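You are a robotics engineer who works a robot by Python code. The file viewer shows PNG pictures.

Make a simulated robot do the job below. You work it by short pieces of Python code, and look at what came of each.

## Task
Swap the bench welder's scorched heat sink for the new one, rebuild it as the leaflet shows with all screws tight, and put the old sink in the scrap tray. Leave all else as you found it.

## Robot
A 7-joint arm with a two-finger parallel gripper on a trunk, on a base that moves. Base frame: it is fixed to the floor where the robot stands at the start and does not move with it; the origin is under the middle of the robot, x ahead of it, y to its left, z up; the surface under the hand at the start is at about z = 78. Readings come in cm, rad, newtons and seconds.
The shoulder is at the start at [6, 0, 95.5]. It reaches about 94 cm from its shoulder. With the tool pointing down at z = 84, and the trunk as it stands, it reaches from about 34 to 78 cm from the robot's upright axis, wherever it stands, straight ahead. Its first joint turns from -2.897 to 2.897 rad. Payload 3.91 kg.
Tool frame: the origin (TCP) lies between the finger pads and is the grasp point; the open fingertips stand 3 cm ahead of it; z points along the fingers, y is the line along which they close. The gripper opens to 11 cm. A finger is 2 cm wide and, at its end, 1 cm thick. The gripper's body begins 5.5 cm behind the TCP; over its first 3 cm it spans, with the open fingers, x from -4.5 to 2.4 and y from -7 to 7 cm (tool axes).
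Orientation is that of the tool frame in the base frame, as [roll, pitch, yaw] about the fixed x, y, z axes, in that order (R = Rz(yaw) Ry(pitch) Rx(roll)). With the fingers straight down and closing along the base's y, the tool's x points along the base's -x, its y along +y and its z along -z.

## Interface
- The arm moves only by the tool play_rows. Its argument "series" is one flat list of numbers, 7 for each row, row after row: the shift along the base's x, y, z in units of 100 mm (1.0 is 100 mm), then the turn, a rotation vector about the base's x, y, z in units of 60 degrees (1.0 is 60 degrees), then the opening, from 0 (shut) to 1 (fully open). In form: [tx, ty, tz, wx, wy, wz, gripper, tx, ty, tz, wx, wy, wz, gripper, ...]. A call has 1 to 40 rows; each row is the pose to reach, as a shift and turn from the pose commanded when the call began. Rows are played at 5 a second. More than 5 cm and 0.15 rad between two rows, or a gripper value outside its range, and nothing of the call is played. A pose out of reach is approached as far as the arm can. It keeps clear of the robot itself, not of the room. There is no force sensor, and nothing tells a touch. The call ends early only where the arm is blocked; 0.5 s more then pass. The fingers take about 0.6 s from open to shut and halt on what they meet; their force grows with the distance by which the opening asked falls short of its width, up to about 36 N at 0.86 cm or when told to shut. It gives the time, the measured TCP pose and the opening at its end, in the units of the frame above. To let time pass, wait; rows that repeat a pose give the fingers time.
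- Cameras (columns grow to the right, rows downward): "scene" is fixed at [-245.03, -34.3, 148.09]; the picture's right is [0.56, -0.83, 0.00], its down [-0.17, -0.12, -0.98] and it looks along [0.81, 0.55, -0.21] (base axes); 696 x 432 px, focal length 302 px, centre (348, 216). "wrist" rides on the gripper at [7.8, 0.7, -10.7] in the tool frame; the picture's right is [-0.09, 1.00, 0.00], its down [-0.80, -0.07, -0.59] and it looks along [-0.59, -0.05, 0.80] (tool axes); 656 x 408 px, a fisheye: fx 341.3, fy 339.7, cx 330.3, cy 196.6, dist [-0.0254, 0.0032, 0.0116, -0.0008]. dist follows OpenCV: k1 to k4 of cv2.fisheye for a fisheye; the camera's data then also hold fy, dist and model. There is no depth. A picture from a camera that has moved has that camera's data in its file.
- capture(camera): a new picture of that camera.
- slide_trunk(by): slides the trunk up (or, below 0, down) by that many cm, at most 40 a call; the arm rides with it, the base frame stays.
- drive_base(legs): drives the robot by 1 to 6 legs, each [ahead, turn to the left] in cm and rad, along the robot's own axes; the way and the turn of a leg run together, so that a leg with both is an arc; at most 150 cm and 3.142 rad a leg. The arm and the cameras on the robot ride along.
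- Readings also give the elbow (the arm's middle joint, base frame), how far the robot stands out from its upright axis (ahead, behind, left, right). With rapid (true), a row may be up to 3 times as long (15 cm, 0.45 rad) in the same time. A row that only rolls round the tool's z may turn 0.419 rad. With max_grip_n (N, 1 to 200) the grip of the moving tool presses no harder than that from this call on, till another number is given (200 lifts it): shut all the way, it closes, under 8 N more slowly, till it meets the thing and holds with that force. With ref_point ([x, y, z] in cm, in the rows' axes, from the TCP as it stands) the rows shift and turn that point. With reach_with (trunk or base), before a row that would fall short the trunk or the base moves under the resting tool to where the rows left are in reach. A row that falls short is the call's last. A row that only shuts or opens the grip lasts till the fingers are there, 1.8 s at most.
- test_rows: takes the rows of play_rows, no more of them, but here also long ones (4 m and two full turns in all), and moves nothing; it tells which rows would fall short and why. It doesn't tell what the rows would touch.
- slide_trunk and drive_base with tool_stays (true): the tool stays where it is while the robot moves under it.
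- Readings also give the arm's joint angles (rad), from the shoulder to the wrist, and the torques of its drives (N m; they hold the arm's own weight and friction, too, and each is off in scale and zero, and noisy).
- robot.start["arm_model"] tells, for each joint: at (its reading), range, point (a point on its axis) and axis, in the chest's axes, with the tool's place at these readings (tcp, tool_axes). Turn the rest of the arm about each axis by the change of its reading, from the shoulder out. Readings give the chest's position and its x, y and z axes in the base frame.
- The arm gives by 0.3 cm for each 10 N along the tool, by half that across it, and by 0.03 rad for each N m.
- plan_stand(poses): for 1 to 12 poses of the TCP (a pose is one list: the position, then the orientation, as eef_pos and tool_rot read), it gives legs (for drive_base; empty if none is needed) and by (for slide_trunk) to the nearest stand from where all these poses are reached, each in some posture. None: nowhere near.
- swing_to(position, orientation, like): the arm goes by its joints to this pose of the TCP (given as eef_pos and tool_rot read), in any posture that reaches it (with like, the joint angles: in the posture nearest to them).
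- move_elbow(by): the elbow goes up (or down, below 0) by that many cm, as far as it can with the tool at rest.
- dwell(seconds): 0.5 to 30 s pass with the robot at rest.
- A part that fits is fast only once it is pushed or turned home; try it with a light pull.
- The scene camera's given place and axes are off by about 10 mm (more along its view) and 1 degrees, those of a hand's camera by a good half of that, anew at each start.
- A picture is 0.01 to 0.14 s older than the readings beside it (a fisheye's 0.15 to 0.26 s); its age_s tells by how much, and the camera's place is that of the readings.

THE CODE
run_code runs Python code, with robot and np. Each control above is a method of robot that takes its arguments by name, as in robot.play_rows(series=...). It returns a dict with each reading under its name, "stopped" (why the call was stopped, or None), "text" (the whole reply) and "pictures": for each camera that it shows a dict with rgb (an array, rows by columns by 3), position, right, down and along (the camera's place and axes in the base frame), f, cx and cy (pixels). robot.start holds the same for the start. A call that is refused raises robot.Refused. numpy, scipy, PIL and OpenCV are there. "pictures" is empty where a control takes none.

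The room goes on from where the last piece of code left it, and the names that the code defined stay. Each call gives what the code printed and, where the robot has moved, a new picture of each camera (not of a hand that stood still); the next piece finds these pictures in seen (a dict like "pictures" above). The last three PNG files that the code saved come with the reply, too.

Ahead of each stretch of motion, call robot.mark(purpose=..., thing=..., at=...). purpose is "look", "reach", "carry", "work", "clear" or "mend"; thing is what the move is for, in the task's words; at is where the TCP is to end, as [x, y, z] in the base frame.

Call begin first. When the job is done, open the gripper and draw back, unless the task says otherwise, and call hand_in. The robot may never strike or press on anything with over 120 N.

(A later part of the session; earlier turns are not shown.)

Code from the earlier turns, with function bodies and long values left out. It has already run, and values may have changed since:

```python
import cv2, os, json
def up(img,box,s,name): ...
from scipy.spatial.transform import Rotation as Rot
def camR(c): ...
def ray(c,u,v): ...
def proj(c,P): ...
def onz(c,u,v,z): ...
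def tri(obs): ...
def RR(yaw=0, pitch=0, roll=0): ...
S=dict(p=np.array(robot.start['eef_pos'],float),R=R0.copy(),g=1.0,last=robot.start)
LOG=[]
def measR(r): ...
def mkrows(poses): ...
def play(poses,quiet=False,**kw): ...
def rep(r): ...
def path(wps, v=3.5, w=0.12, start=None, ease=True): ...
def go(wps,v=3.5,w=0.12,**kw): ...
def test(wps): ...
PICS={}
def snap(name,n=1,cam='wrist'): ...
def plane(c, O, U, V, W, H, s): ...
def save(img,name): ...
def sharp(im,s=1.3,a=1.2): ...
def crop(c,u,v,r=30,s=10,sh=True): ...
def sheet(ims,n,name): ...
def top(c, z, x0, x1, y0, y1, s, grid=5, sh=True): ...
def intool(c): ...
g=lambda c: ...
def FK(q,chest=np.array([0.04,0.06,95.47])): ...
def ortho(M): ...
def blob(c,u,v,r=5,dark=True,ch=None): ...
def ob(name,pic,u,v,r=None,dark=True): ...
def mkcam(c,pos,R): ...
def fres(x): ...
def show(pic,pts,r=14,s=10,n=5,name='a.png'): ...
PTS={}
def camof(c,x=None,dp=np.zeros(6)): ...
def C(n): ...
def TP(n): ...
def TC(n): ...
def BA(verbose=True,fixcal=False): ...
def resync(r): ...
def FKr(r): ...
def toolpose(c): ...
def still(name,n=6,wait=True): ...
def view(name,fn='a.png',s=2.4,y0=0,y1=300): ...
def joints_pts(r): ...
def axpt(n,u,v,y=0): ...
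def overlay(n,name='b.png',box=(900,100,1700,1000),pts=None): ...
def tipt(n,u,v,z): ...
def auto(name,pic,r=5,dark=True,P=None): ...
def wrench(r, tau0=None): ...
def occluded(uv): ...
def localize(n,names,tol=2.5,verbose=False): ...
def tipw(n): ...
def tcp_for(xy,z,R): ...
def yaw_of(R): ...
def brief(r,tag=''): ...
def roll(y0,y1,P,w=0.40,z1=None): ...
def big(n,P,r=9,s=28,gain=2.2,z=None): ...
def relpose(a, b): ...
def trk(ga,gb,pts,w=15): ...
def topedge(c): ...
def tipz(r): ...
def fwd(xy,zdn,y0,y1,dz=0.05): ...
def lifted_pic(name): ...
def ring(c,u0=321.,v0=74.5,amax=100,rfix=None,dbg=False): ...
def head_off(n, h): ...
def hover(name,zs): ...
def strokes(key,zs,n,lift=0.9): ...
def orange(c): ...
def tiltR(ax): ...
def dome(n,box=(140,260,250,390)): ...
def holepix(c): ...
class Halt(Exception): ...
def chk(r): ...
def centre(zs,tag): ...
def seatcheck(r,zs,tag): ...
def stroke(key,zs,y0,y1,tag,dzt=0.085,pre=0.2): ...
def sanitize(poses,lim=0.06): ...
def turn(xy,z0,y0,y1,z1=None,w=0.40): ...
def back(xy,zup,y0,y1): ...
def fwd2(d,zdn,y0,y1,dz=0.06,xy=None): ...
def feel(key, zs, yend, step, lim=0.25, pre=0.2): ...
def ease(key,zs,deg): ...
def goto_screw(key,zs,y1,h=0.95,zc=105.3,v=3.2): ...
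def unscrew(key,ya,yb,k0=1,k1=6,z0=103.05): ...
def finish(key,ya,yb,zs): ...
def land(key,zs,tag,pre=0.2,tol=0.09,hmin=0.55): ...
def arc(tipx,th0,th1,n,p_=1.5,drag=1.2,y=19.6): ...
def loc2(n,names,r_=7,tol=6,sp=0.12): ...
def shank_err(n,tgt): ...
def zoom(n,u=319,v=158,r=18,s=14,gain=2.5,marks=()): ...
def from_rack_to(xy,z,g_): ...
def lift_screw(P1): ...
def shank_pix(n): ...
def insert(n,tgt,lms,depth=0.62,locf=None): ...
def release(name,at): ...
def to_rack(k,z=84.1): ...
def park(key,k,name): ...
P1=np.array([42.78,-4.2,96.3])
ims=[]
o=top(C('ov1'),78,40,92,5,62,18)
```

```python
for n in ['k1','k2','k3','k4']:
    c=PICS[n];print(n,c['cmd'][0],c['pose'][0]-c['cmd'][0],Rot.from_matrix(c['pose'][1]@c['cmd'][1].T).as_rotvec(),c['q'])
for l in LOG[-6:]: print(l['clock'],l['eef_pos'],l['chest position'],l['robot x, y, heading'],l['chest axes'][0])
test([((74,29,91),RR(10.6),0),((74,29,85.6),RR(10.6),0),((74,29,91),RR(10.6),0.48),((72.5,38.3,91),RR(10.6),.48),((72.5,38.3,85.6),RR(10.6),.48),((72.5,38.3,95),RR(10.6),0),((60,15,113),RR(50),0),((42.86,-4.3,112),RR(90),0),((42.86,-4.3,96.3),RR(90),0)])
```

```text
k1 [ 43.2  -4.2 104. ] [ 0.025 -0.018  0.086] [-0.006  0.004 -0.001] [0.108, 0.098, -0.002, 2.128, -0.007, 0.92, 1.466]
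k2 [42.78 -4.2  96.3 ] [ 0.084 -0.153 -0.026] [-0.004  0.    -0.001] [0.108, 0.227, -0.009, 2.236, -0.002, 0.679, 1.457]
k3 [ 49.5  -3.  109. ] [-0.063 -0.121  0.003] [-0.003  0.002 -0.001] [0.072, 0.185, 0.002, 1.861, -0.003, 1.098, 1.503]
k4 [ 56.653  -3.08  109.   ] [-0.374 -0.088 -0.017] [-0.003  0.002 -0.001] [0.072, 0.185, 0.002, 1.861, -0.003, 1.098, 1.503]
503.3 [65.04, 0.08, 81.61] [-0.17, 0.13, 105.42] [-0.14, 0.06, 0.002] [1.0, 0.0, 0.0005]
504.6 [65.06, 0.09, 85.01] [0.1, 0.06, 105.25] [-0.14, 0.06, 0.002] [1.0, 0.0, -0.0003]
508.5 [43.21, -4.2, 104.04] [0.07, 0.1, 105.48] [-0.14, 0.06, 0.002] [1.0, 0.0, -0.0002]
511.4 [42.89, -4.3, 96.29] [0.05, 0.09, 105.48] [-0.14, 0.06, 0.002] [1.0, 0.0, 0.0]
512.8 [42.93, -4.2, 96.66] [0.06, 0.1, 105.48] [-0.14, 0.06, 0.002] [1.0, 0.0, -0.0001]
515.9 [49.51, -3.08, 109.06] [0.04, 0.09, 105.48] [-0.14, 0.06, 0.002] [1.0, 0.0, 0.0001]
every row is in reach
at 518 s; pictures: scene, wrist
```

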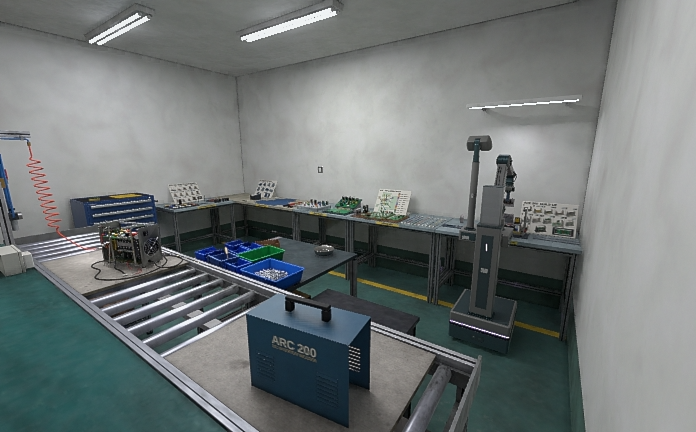

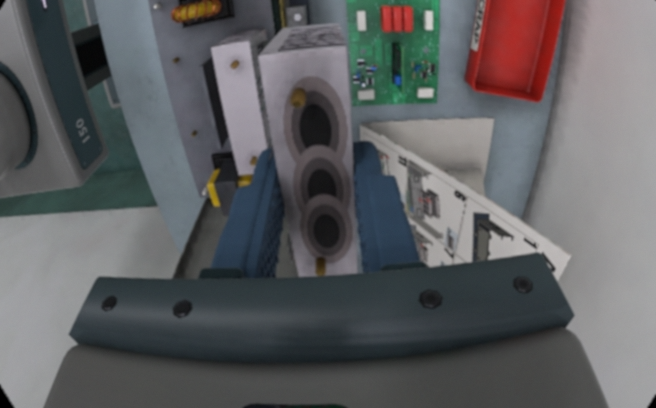

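```python
S['p']=np.array([56.35,-3.06,109.0]);S['R']=RR(-90)
robot.mark(purpose='carry',thing='old sink',at=[74,29,85.65])
Rn10=RR(10.6)
go([((64,10,103),RR(-50),0),((72.5,26,92),RR(4),0),((74,29,88),Rn10,0,2.5),((74,29,86.2),Rn10,0,1.0)],v=3.2,w=0.13,max_grip_n=30)
tau0=np.array(S['last']['joint torques'])
r=go([((74,29,85.65),None,0,0.3)]);print(wrench(r,tau0))
c=still('o1');view('o1','a.png',2.2,0,408)
```

```text
t 522.4 pos [73.88, 28.91, 86.17] err [-0.12 -0.09 -0.03] roterr [-0.004 -0.003  0.001] w 2.85 
 q [-0.291, 1.094, 0.335, 1.009, -0.342, 1.087, 0.429] tau [0.36, -28.8, 2.99, -6.92, 0.01, -0.05, 0.06]
t 522.9 pos [74.04, 28.84, 85.69] err [ 0.04 -0.16  0.04] roterr [-0.004 -0.003 -0.001] w 2.86 
 q [-0.291, 1.101, 0.333, 1.005, -0.342, 1.084, 0.429] tau [-1.09, -26.35, 2.85, -5.76, 0.04, -0.35, 0.1]
[-0.396  1.853 -4.319 -0.225 -0.334 -0.041]
o1 pose [73.978 28.895 85.703] err [-0.022 -0.105  0.053] roterr [-0.004 -0.002 -0.002] w 2.86 tau [-0.15, -26.06, 2.81, -5.71, 0.02, -0.32, 0.04]
at 523 s; pictures: scene, wrist, a.png
```

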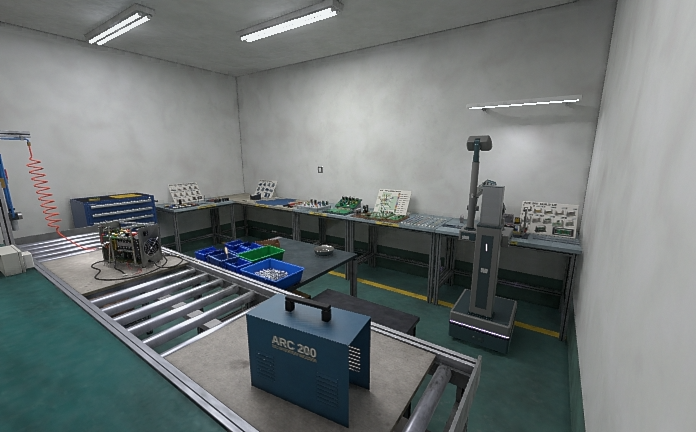

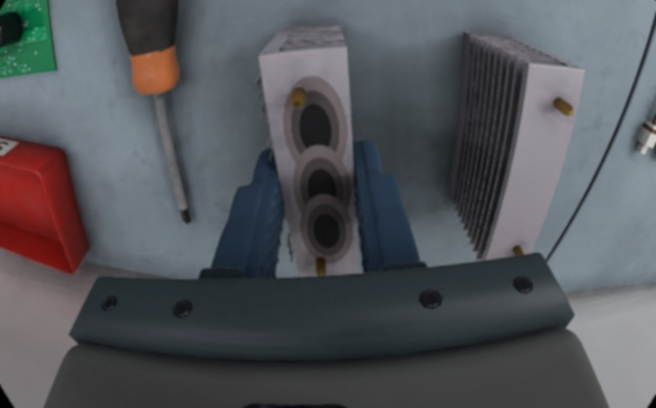

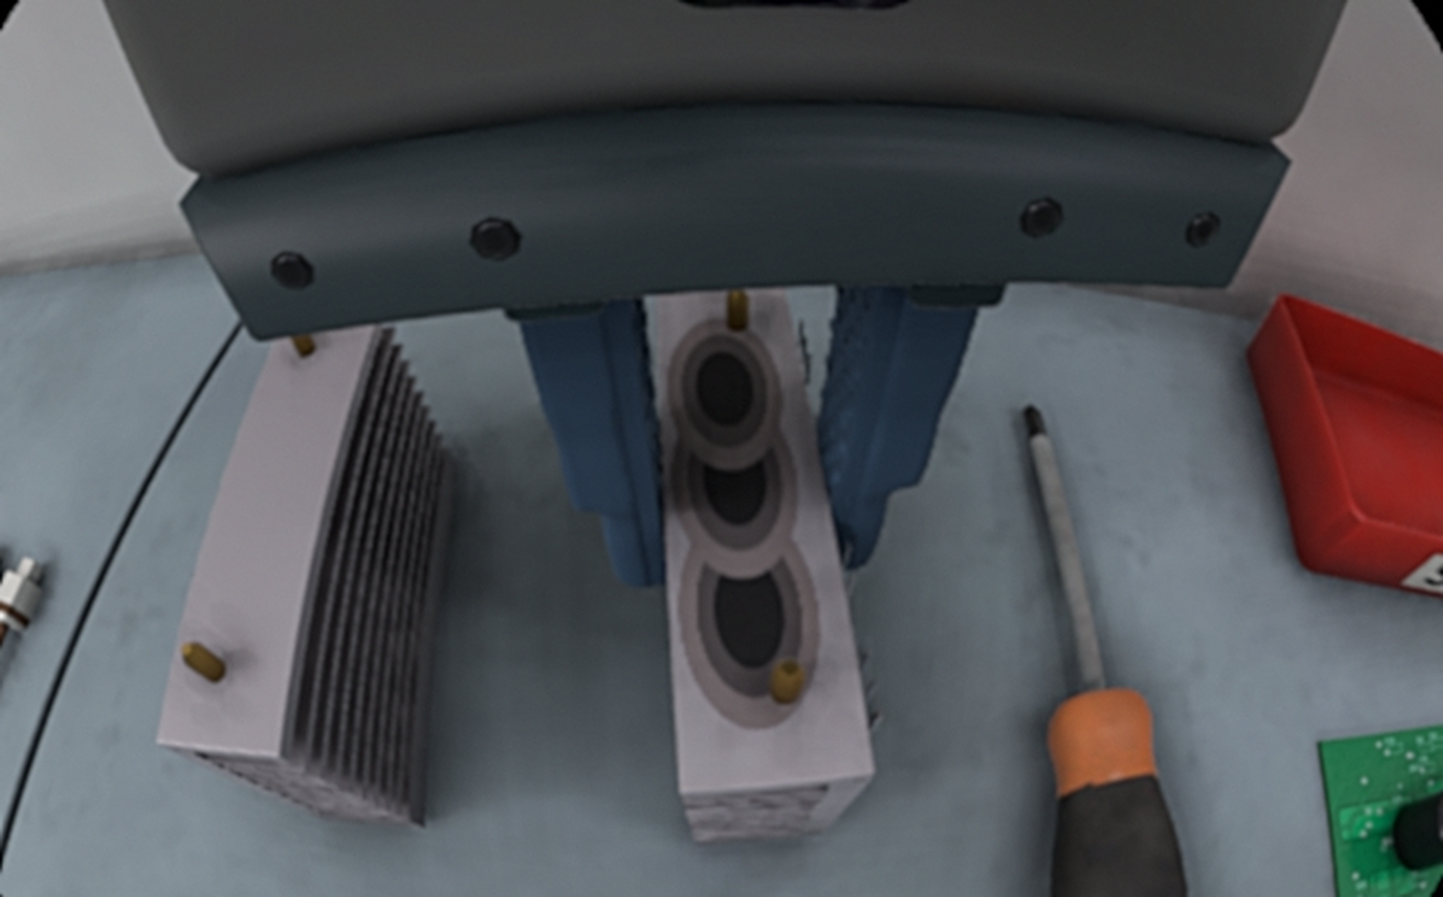

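```python
c=C('o1')
def vp(x,y,s=2.2,H=408): return (655-(x/s-0.5+0.5/s), H-1-(y/s-0.5+0.5/s))
ims=[]
for nm,(x,y) in dict(c1=(159,743),c2=(281,758),p1=(195,655),p2=(303,345),b=(424,824),f=(392,328)).items():
    u,v=vp(x,y);ims.append(zoom('o1',u,v,14,14,1.3,[PTS[k] for k in ['np1','np2','nt1','nt2','nb1','nb2']]));print(nm,u,v,onz(c,u,v,85.0))
sheet(ims,3,'a.png')
o=top(c,85.0,64,82,24,44,45,grid=1);save(o,'b.png')
```

```text
c1 583.0 69.54545454545456 [66.974 38.722 85.   ]
c2 527.5454545454545 62.72727272727275 [67.467 35.906 85.   ]
p1 566.6363636363636 109.54545454545456 [68.834 38.567 85.   ]
p2 517.5454545454545 250.45454545454547 [76.732 39.598 85.   ]
b 462.54545454545456 32.72727272727275 [67.043 33.06  85.   ]
f 477.0909090909091 258.18181818181824 [77.339 37.269 85.   ]
at 523 s; pictures: a.png, b.png
```

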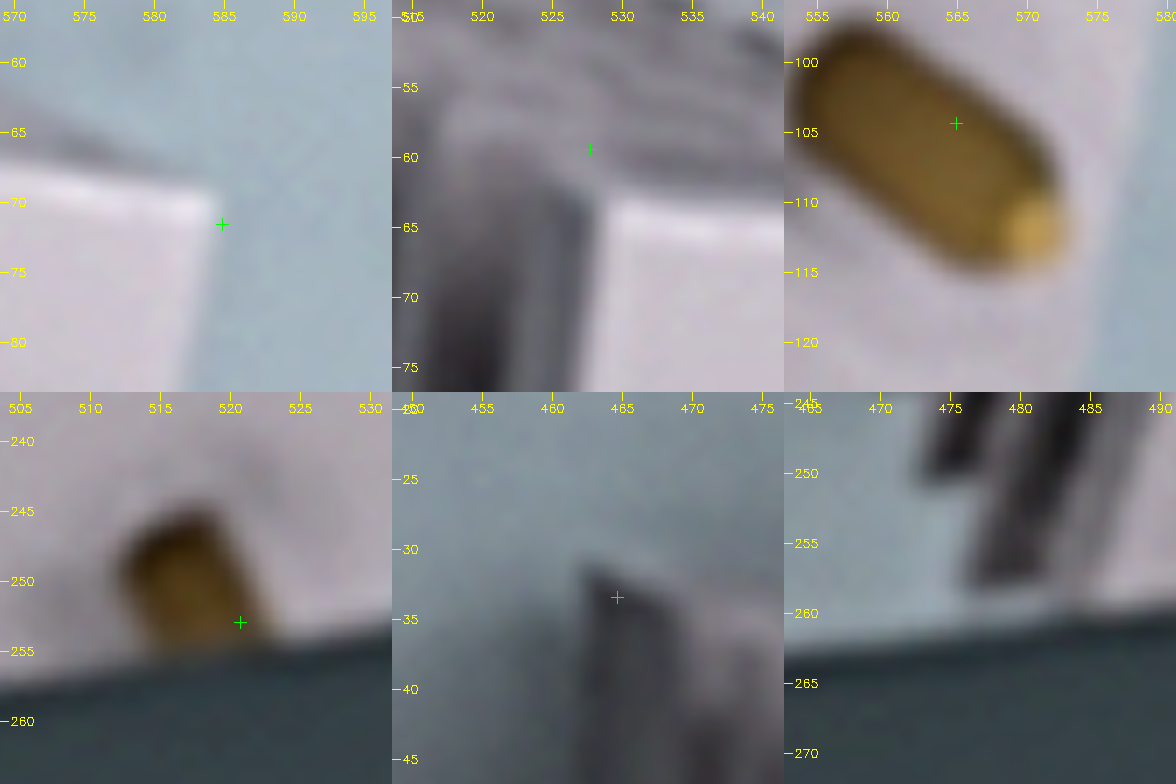

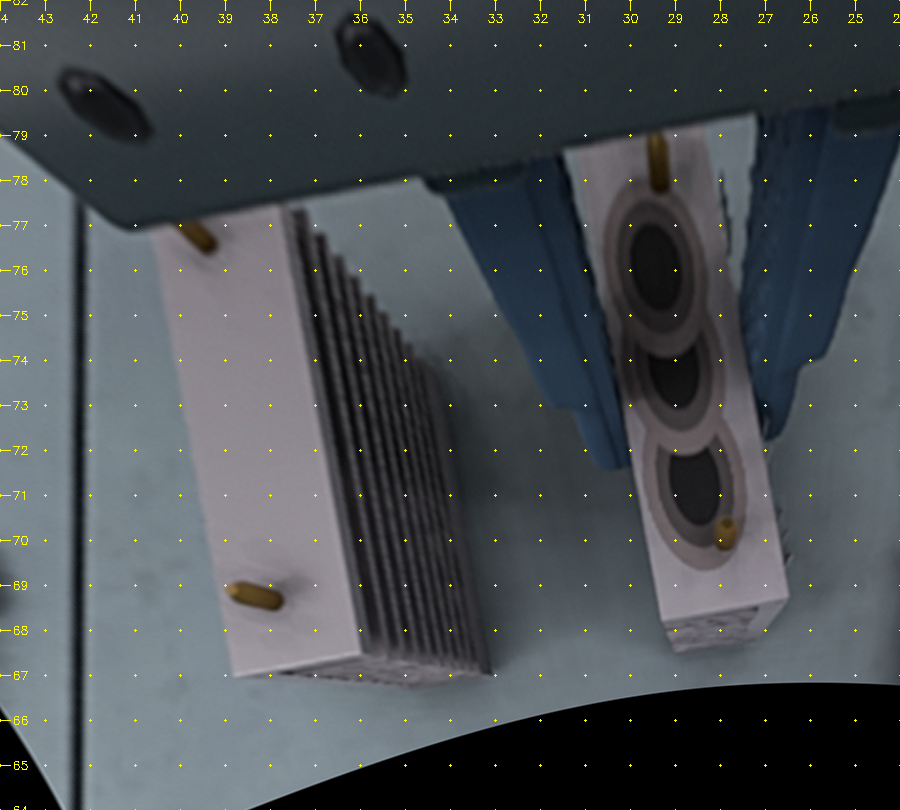

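```python
G53=5.3/11
robot.mark(purpose='clear',thing='old sink',at=[74,29,90])
play([(S['p'],S['R'],G53)],quiet=True)
robot.mark(purpose='reach',thing='new sink',at=[72.6,38.4,85.65])
go([((74,29,89.5),None,G53,2.0),((73.6,31.5,90.8),None,G53),((72.6,38.42,90.0),None,G53)],v=3.0)
c=still('n1');view('n1','a.png',2.2,0,408)
o=top(C('n1'),85.0,64,82,24,44,45,grid=1);save(o,'b.png')
```

```text
t 525.7 pos [72.65, 38.39, 89.72] err [ 0.05 -0.03 -0.28] roterr [-0.004 -0.003 -0.001] w 5.27 
 q [-0.457, 1.19, 0.361, 0.695, -0.354, 1.299, 0.513] tau [0.21, -28.03, 2.71, -6.58, -0.01, -0.01, -0.04]
n1 pose [72.661 38.384 89.767] err [ 0.061 -0.036 -0.233] roterr [-0.004 -0.003 -0.002] w 5.27 tau [0.34, -28.09, 2.36, -6.46, 0.02, 0.01, -0.02]
at 526 s; pictures: scene, wrist, a.png, b.png
```

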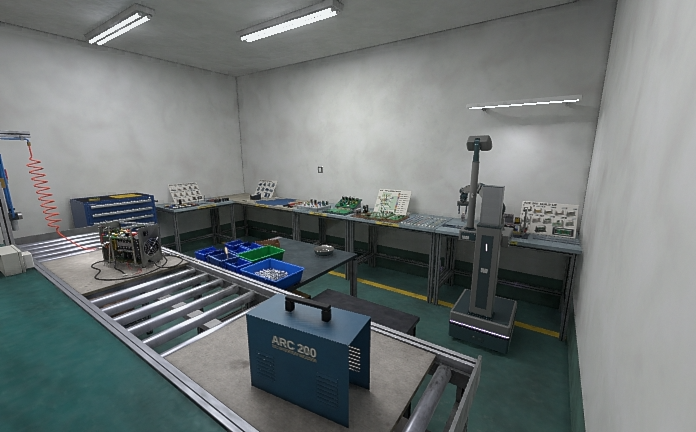

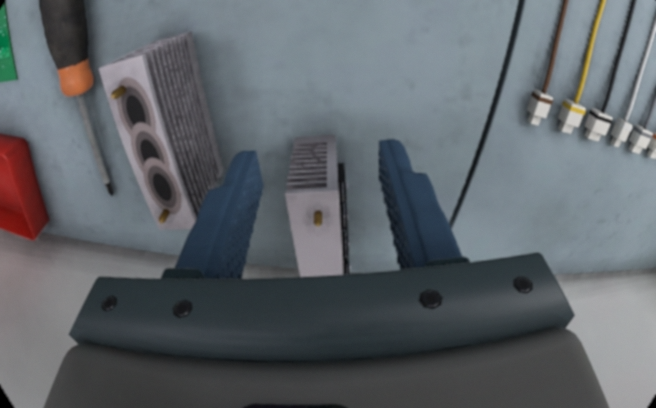

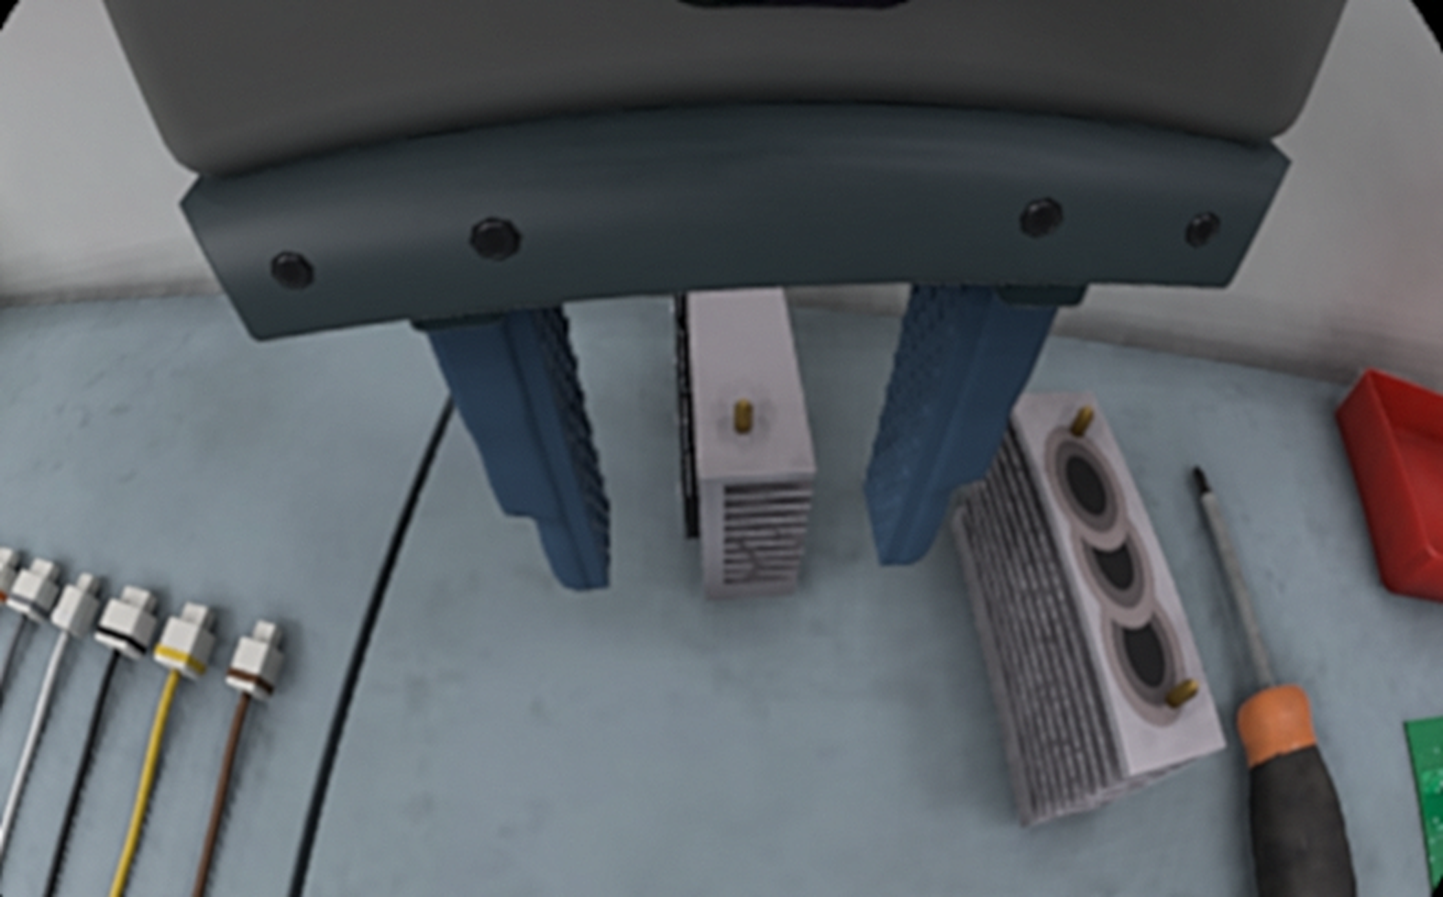

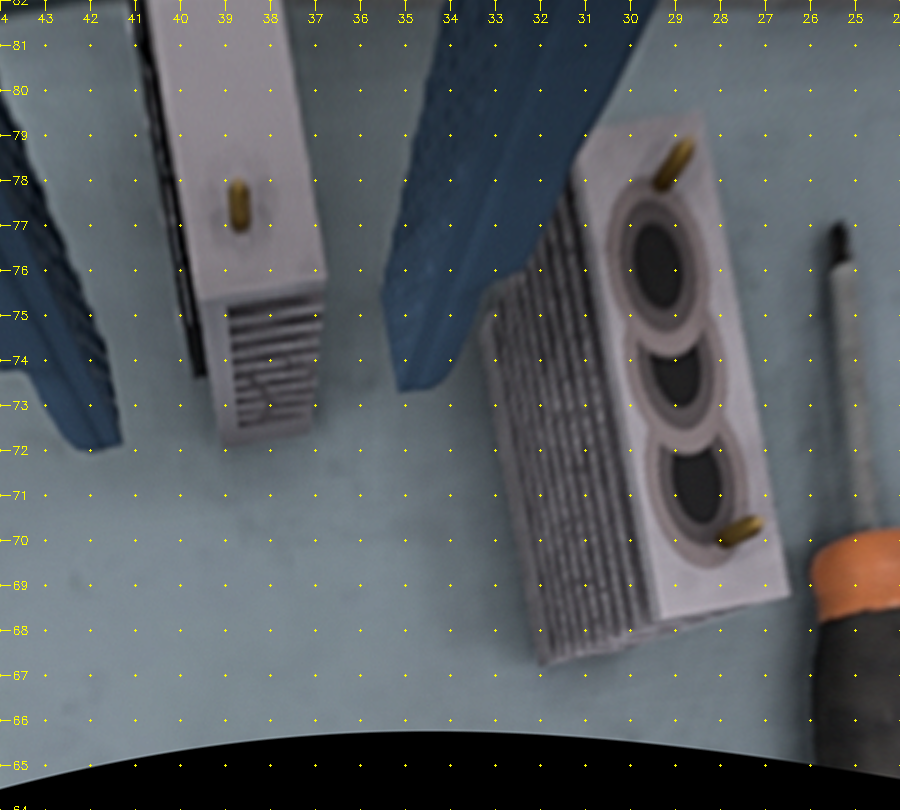

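```python
c=snap('n1b',6)
d=np.abs(c['rgb'].astype(float)-PICS['n1']['rgb']).mean(2);print('diff',d.mean(),d.max())
for l in LOG[-3:]: print(l['clock'],l['eef_pos'],l['joint torques'])
c=C('n1');ims=[]
for nm,(x,y) in dict(c1=(700,478),c2=(815,470),p1=(743,415),b1=(706,597),b2=(797,593)).items():
    u,v=vp(x,y);ims.append(zoom('n1',u,v,14,14,1.3));print(nm,u,v,onz(c,u,v,85.0 if nm[0]!='b' else 78))
sheet(ims,3,'a.png')
for pt in [0,5,10,15,20,25]:
    for dx in [0,-1.5,-3]:
        P=np.array([81.06,39.2,85.65])+dx*np.array([.984,.177,0])
        r=robot.test_rows(series=mkrows([(P+[0,0,3],RR(10.4,pt),G53),(P,RR(10.4,pt),G53)]));print(pt,dx,r['text'][:330].replace('\n',' | '))
```

```text
diff 0.9061690479037143 3.0
522.9 [74.04, 28.84, 85.69] [-1.09, -26.35, 2.85, -5.76, 0.04, -0.35, 0.1]
524.0 [73.97, 29.07, 85.62] [0.11, -26.53, 2.69, -6.38, 0.01, 0.1, -0.03]
525.7 [72.65, 38.39, 89.72] [0.21, -28.03, 2.71, -6.58, -0.01, -0.01, -0.04]
c1 337.0909090909091 190.00000000000003 [75.339 39.561 85.   ]
c2 284.8181818181818 193.63636363636365 [75.858 36.749 85.   ]
p1 317.54545454545456 218.63636363636365 [77.456 38.677 85.   ]
b1 334.3636363636364 135.90909090909093 [75.492 39.564 78.   ]
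b2 293.0 137.72727272727275 [75.916 36.616 78.   ]
0 0 would fall short: row 1, 2 (row 1: the arm is stretched; short by 6.0 cm and 0.0 rad; no clear posture reaches the last pose from here; it does with the base 20.0 cm ahead and 0.0 to the left; with reach_with the robot looks for a place from which the rows are in reach)
0 -1.5 would fall short: row 1, 2 (row 1: the arm is stretched; short by 4.5 cm and 0.0 rad; no clear posture reaches the last pose from here; it does with the base 20.0 cm ahead and 0.0 to the left; it does with the tool turned by [0.436, -0.297, 0.0] rad about the base axes; with reach_with the robot looks for a place from which the 
0 -3 would fall short: row 1, 2 (row 1: the arm is stretched; short by 3.0 cm and 0.0 rad; no clear posture reaches the last pose from here; it does with the base 10.0 cm ahead and 0.0 to the left; it does with the tool turned by [0.436, -0.297, 0.0] rad about the base axes; with reach_with the robot looks for a place from which the 
5 0 would fall short: row 1, 2 (row 1: the arm is stretched; short by 5.3 cm and 0.07 rad; no clear posture reaches the last pose from here; it does with the base 20.0 cm ahead and 0.0 to the left; it does with the tool turned by [0.436, -0.297, 0.035] rad about the base axes; with reach_with the robot looks for a place from which t
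5 -1.5 would fall short: row 1, 2 (row 1: the arm is stretched; short by 3.5 cm and 0.035 rad; no clear posture reaches the last pose from here; it does with the base 10.0 cm ahead and 0.0 to the left; it does with the tool turned by [0.436, -0.297, 0.035] rad about the base axes; with reach_with the robot looks for a place from which 
5 -3 would fall short: row 1, 2 (row 1: the arm is stretched; short by 1.3 cm and 0.017 rad; no clear posture reaches the last pose from here; it does with the base 10.0 cm ahead and 0.0 to the left; it does with the tool turned by [0.436, -0.297, 0.035] rad about the base axes; with reach_with the robot looks for a place from which 
10 0 would fall short: row 1, 2 (row 1: the arm is stretched; short by 3.9 cm and 0.07 rad; no clear posture reaches the last pose from here; it does with the base 10.0 cm ahead and 0.0 to the left; it does with the tool turned by [0.419, -0.297, 0.07] rad about the base axes; with reach_with the robot looks for a place from which th
10 -1.5 would fall short: row 1, 2 (row 1: the arm is stretched; short by 1.3 cm and 0.035 rad; no clear posture reaches the last pose from here; it does with the base 10.0 cm ahead and 0.0 to the left; it does with the tool turned by [0.419, -0.297, 0.07] rad about the base axes; with reach_with the robot looks for a place from which t
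10 -3 every row is in reach
15 0 would fall short: row 1 (row 1: the arm is stretched; short by 0.9 cm and 0.017 rad; no clear posture reaches the last pose from here; it does with the base 10.0 cm ahead and 0.0 to the left; it does with the tool turned by [0.419, -0.297, 0.105] rad about the base axes; with reach_with the robot looks for a place from which the
15 -1.5 every row is in reach
15 -3 every row is in reach
20 0 every row is in reach
20 -1.5 every row is in reach
20 -3 every row is in reach
25 0 every row is in reach
25 -1.5 every row is in reach
25 -3 every row is in reach
at 526 s; pictures: scene, wrist, a.png
```

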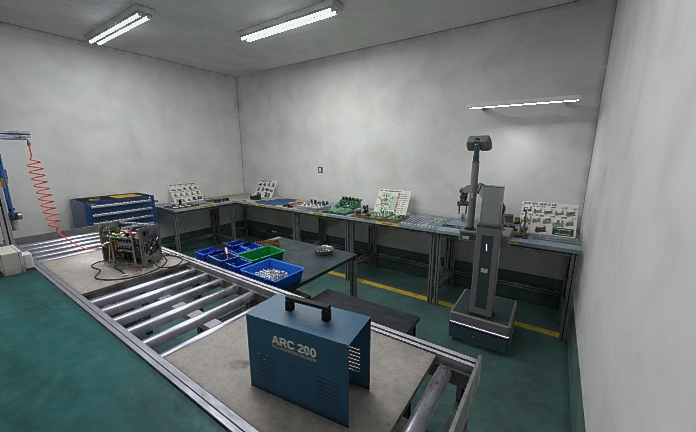

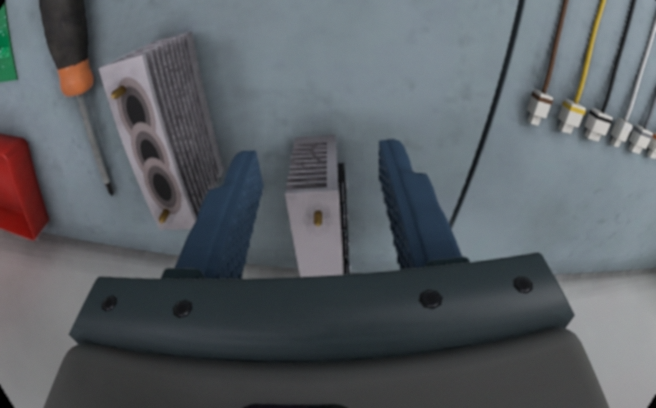

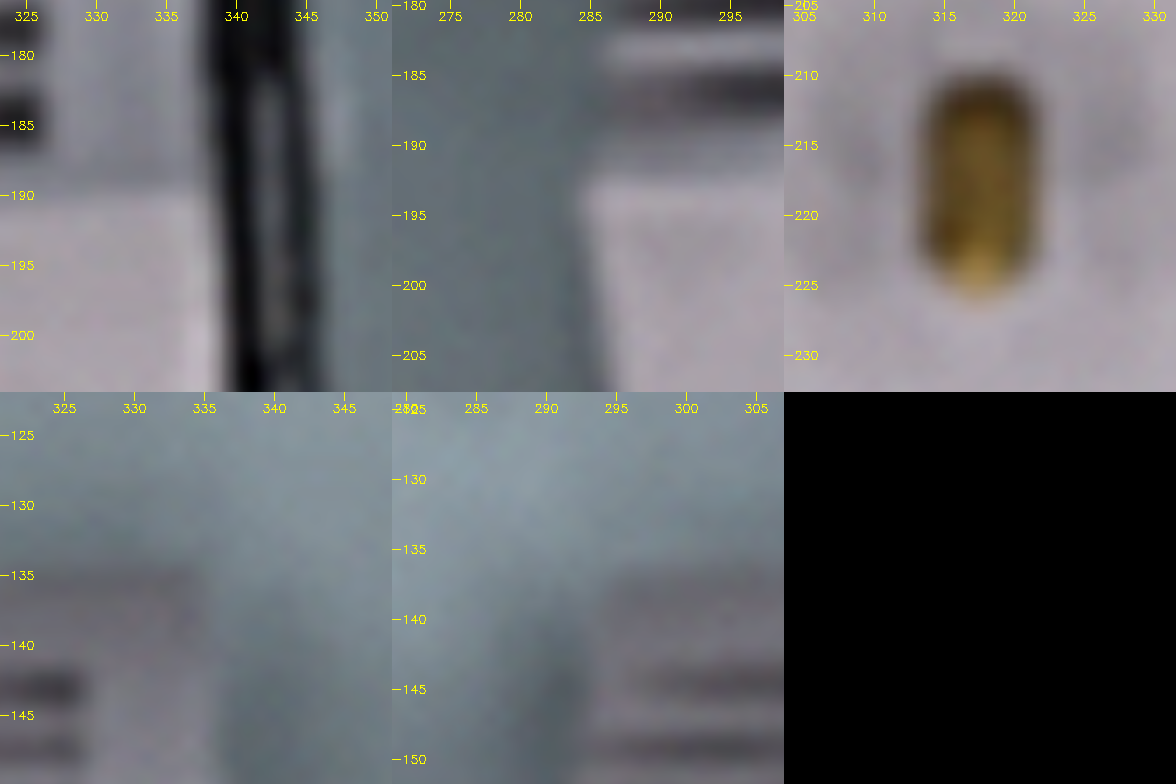

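```python
ax=np.array([np.cos(np.radians(10.3)),np.sin(np.radians(10.3)),0]);CN=np.array([81.0,39.15,85.9])
Pg=CN-0.8*ax
robot.mark(purpose='mend',thing='new sink',at=Pg.tolist())
R20=RR(10.3,20)
go([(Pg-3.0*ax+[0,0,2.6],RR(10.3,16),G53,2.2),(Pg,R20,G53,1.3)],w=0.1)
c=still('n2');view('n2','a.png',2.2,0,408)
o=top(C('n2'),85.0,70,90,28,48,45,grid=1);save(o,'b.png')
```

```text
t 528.0 pos [80.2, 38.78, 85.85] err [-0.013 -0.227 -0.05 ] roterr [-0.002 -0.003  0.003] w 5.27 
 q [-0.469, 1.246, 0.258, 0.712, -0.466, 0.899, 0.571] tau [-0.05, -28.75, 1.49, -6.94, -0.19, -0.37, 0.06]
n2 pose [80.238 38.725 85.785] err [ 0.025 -0.282 -0.115] roterr [-0.002 -0.003  0.001] w 5.27 tau [-0.12, -28.32, 1.9, -7.4, -0.13, -0.21, -0.04]
at 528 s; pictures: scene, wrist, a.png, b.png
```

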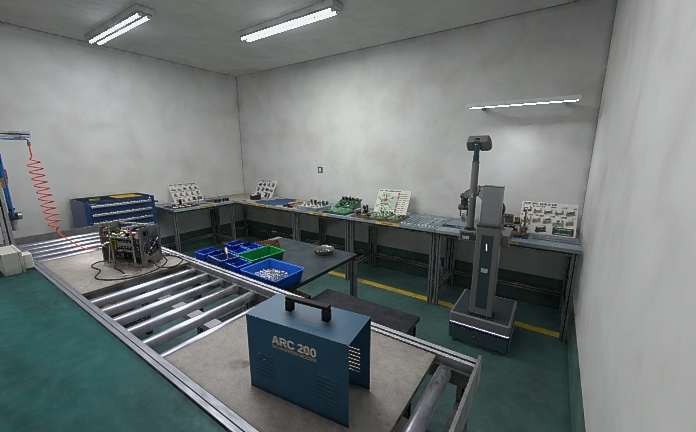

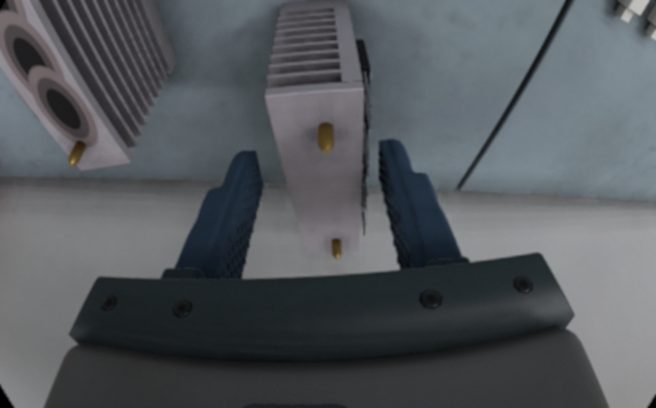

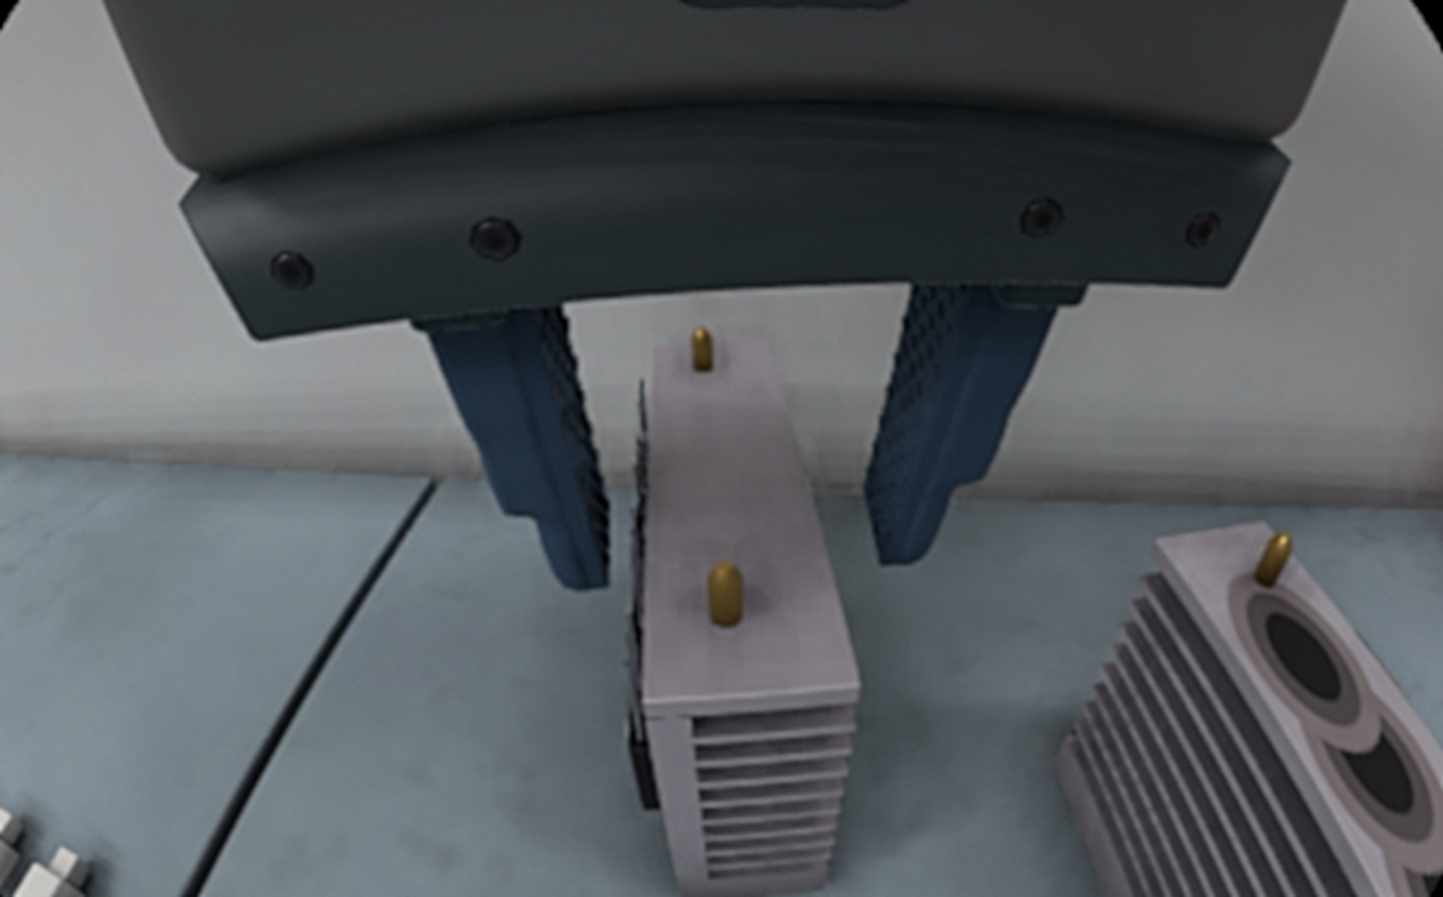

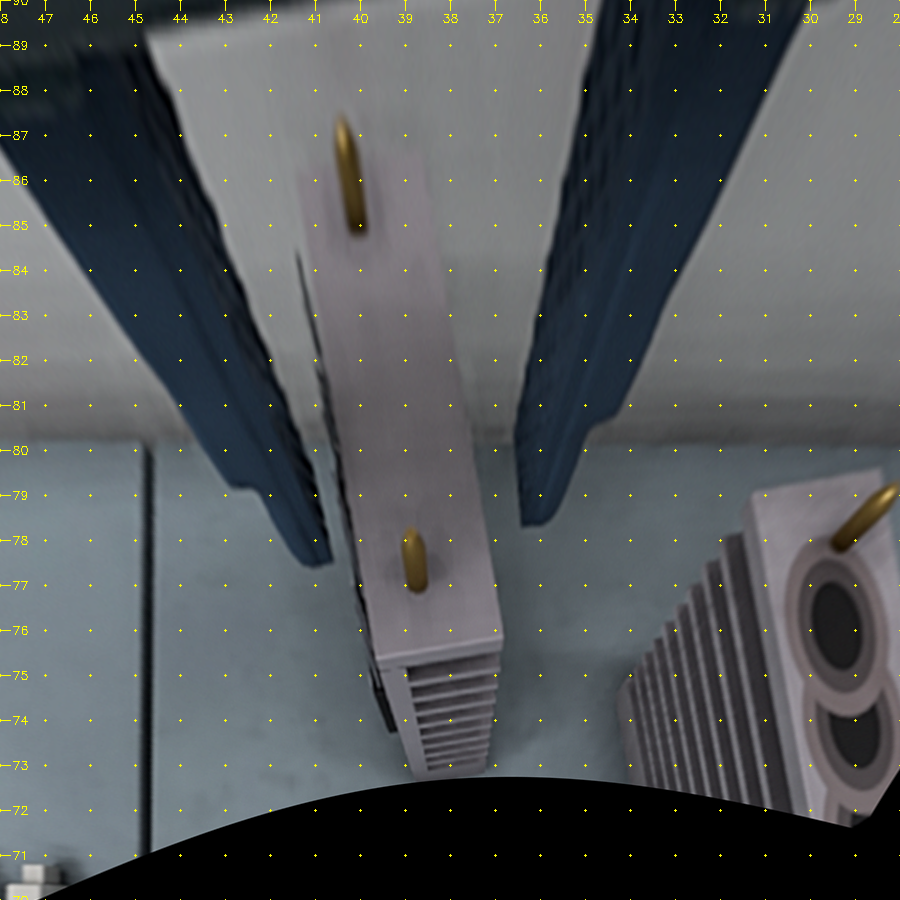

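```python
robot.mark(purpose='mend',thing='new sink',at=[70.4,37.4,85.8])
P0=S['p']+[-0.03,0.2,0]
r=play([(P0,R20,0.36),(P0,R20,0.0)],max_grip_n=30)
assert 2.6<r['gripper_width']<3.1
P1=P0-10*ax
go([(P0-0.5*ax+[0,0,0.9],None,0,0.9),(P1+0.5*ax+[0,0,1.0],None,0,2.5),(P1+[0,0,0.45],None,0,0.7)])
tau0=np.array(S['last']['joint torques'])
r=go([(P1+[0,0,-0.1],None,0,0.3)]);print(wrench(r,tau0))
c=still('n3');view('n3','a.png',2.2,0,408)
print(np.abs(PICS['n3']['rgb'][100:250,290:350].astype(float)-PICS['n2']['rgb'][100:250,290:350]).mean())
o=top(C('n3'),85.0,60,80,26,46,45,grid=1);save(o,'b.png')
```

```text
t 529.3 pos [79.98, 39.12, 85.79] err [-0.203 -0.087 -0.11 ] roterr [ 0.001 -0.002  0.001] w 3.38 
 q [-0.475, 1.255, 0.26, 0.695, -0.463, 0.909, 0.571] tau [1.58, -28.04, 1.13, -6.53, -0.49, -0.06, -0.1]
Traceback (most recent call last):
  File "code112", line 5, in <module>
    assert 2.6<r['gripper_width']<3.1
           ^^^^^^^^^^^^^^^^^^^^^^^^^^
AssertionError
at 529 s; pictures: scene, wrist
```

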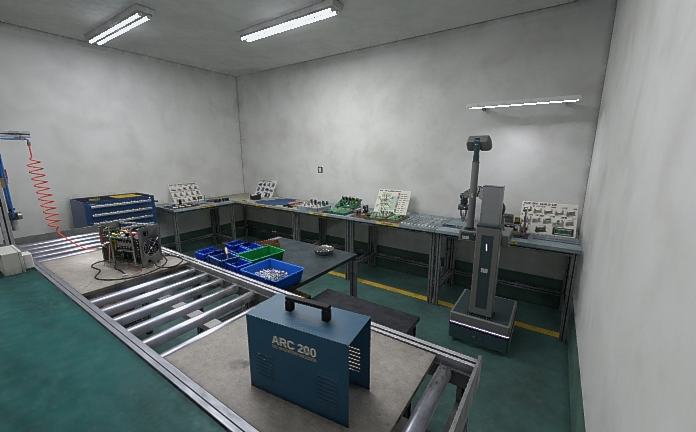

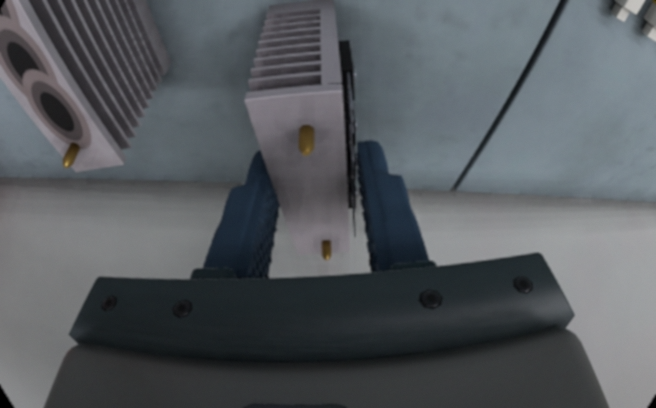

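```python
c=snap('n2b',8);c['fk']=FKr(S['last']);c['pose']=toolpose(c);print(c['pose'][0])
def gview(n,fn,gain=2.0,box=(230,0,420,280),s=4):
    im=np.clip(sharp(PICS[n]['rgb']).astype(float)*gain,0,255).astype(np.uint8)[box[1]:box[3],box[0]:box[2]][::-1,::-1]
    return cv2.resize(im,None,fx=s,fy=s,interpolation=cv2.INTER_CUBIC)
sheet([gview('n2','',2.0),gview('n2b','',2.0)],2,'a.png')
sheet([gview('n1','',2.0),gview('o1','',2.0)],2,'b.png')
```

```text
[80.108 39.134 85.823]
at 529 s; pictures: a.png, b.png
```

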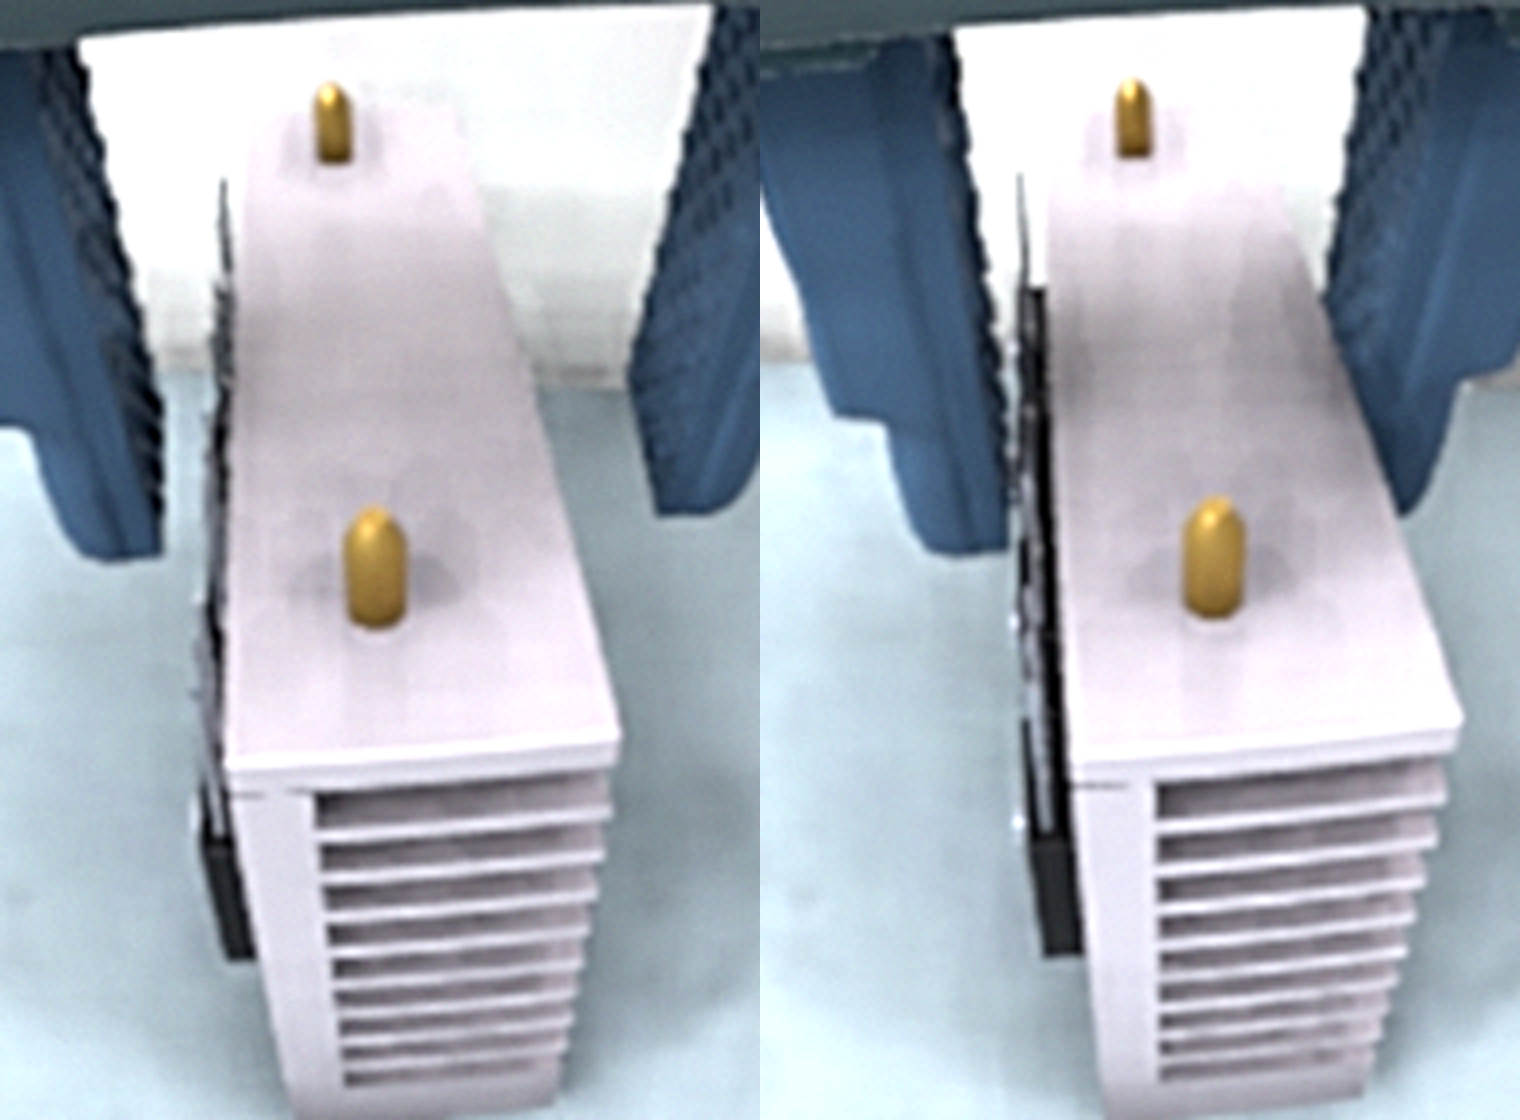

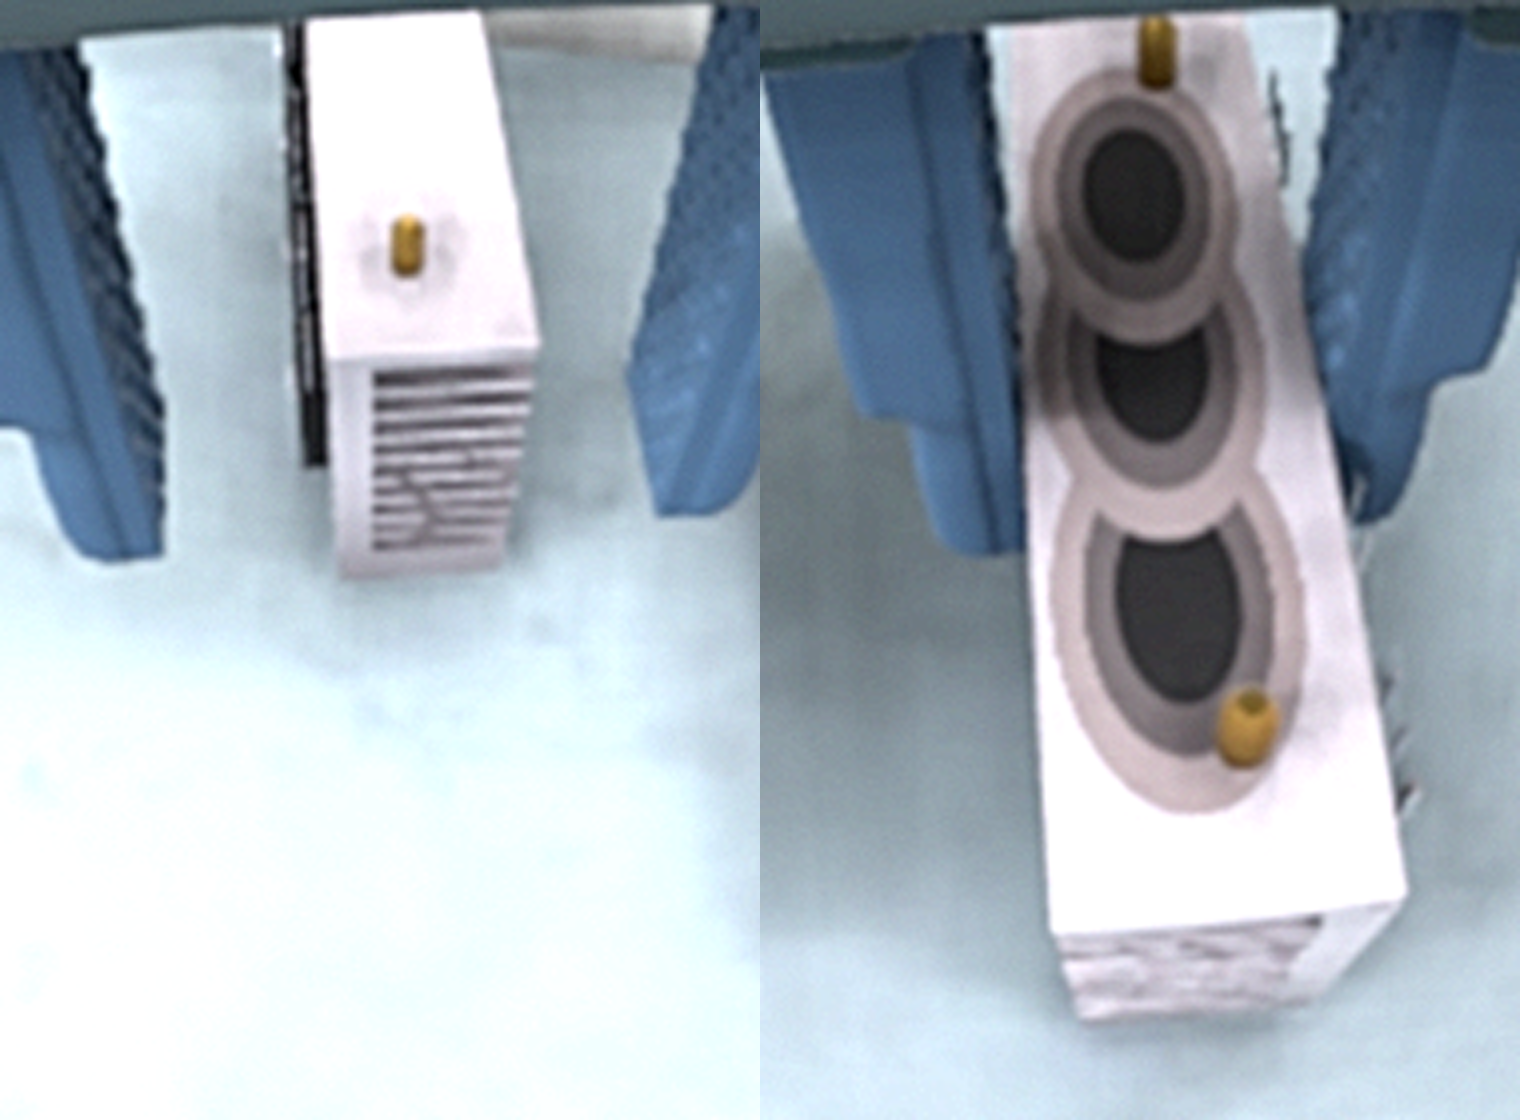

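```python
def gp(x,y,box=(230,0,420,280),s=4): return (box[2]-1-(x/s-0.5+0.5/s),box[3]-1-(y/s-0.5+0.5/s))
print('body bottom',tri([(C('n1'),*gp(305,466)),(C('n2'),*gp(226,960))]))
Pb=tri([(C('n1'),*gp(305,466)),(C('n2'),*gp(226,960))])[0]
for z in np.arange(80,84.1,0.5): print(z,[round(a,1) for a in proj(C('n2'),[Pb[0],Pb[1],z])],end='; ')
print('top px',gp(203,845))
robot.mark(purpose='mend',thing='new sink',at=[70.4,37.4,85.8])
P0=S['p'].copy();P1=P0-10*ax
go([(P0-0.6*ax+[0,0,0.6],None,0,0.9),(P1+0.5*ax+[0,0,0.7],None,0,2.2),(P1+[0,0,0.35],None,0,0.7)])
tau0=np.array(S['last']['joint torques'])
r=go([(P1+[0,0,-0.1],None,0,0.3)]);print(wrench(r,tau0))
c=still('n3');view('n3','a.png',2.2,0,408)
o=top(C('n3'),85.0,60,80,26,46,45,grid=1);save(o,'b.png')
```

```text
body bottom (array([75.584, 40.057, 81.589]), [array([-0. , -0.1]), array([0. , 0.2])])
80.0 [np.float64(358.5), np.float64(21.3)]; 80.5 [np.float64(359.8), np.float64(26.7)]; 81.0 [np.float64(361.2), np.float64(32.3)]; 81.5 [np.float64(362.6), np.float64(38.4)]; 82.0 [np.float64(364.2), np.float64(44.9)]; 82.5 [np.float64(365.8), np.float64(51.9)]; 83.0 [np.float64(367.5), np.float64(59.4)]; 83.5 [np.float64(369.3), np.float64(67.4)]; 84.0 [np.float64(371.3), np.float64(76.1)]; top px (368.625, 68.125)
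t 531.1 pos [70.34, 37.08, 86.29] err [-0.004 -0.339  0.04 ] roterr [ 0.002 -0.002  0.001] w 2.86 
 q [-0.504, 0.937, 0.19, 1.342, -0.524, 0.604, 0.808] tau [0.67, -26.81, 1.98, -7.61, -0.17, -0.31, -0.05]
t 531.9 pos [70.22, 37.28, 85.93] err [-0.124 -0.139  0.13 ] roterr [ 0.002 -0.003  0.001] w 2.86 
 q [-0.506, 0.942, 0.187, 1.344, -0.525, 0.597, 0.812] tau [-0.07, -25.84, 1.29, -6.54, -0.36, -0.29, 0.02]
[-3.003 -1.072 -2.148 -0.019 -1.126 -0.165]
n3 pose [70.235 37.187 85.953] err [-0.109 -0.232  0.153] roterr [ 0.002 -0.003  0.001] w 2.86 tau [0.48, -25.01, 1.93, -6.86, -0.11, -0.21, 0.0]
at 532 s; pictures: scene, wrist, a.png, b.png
```

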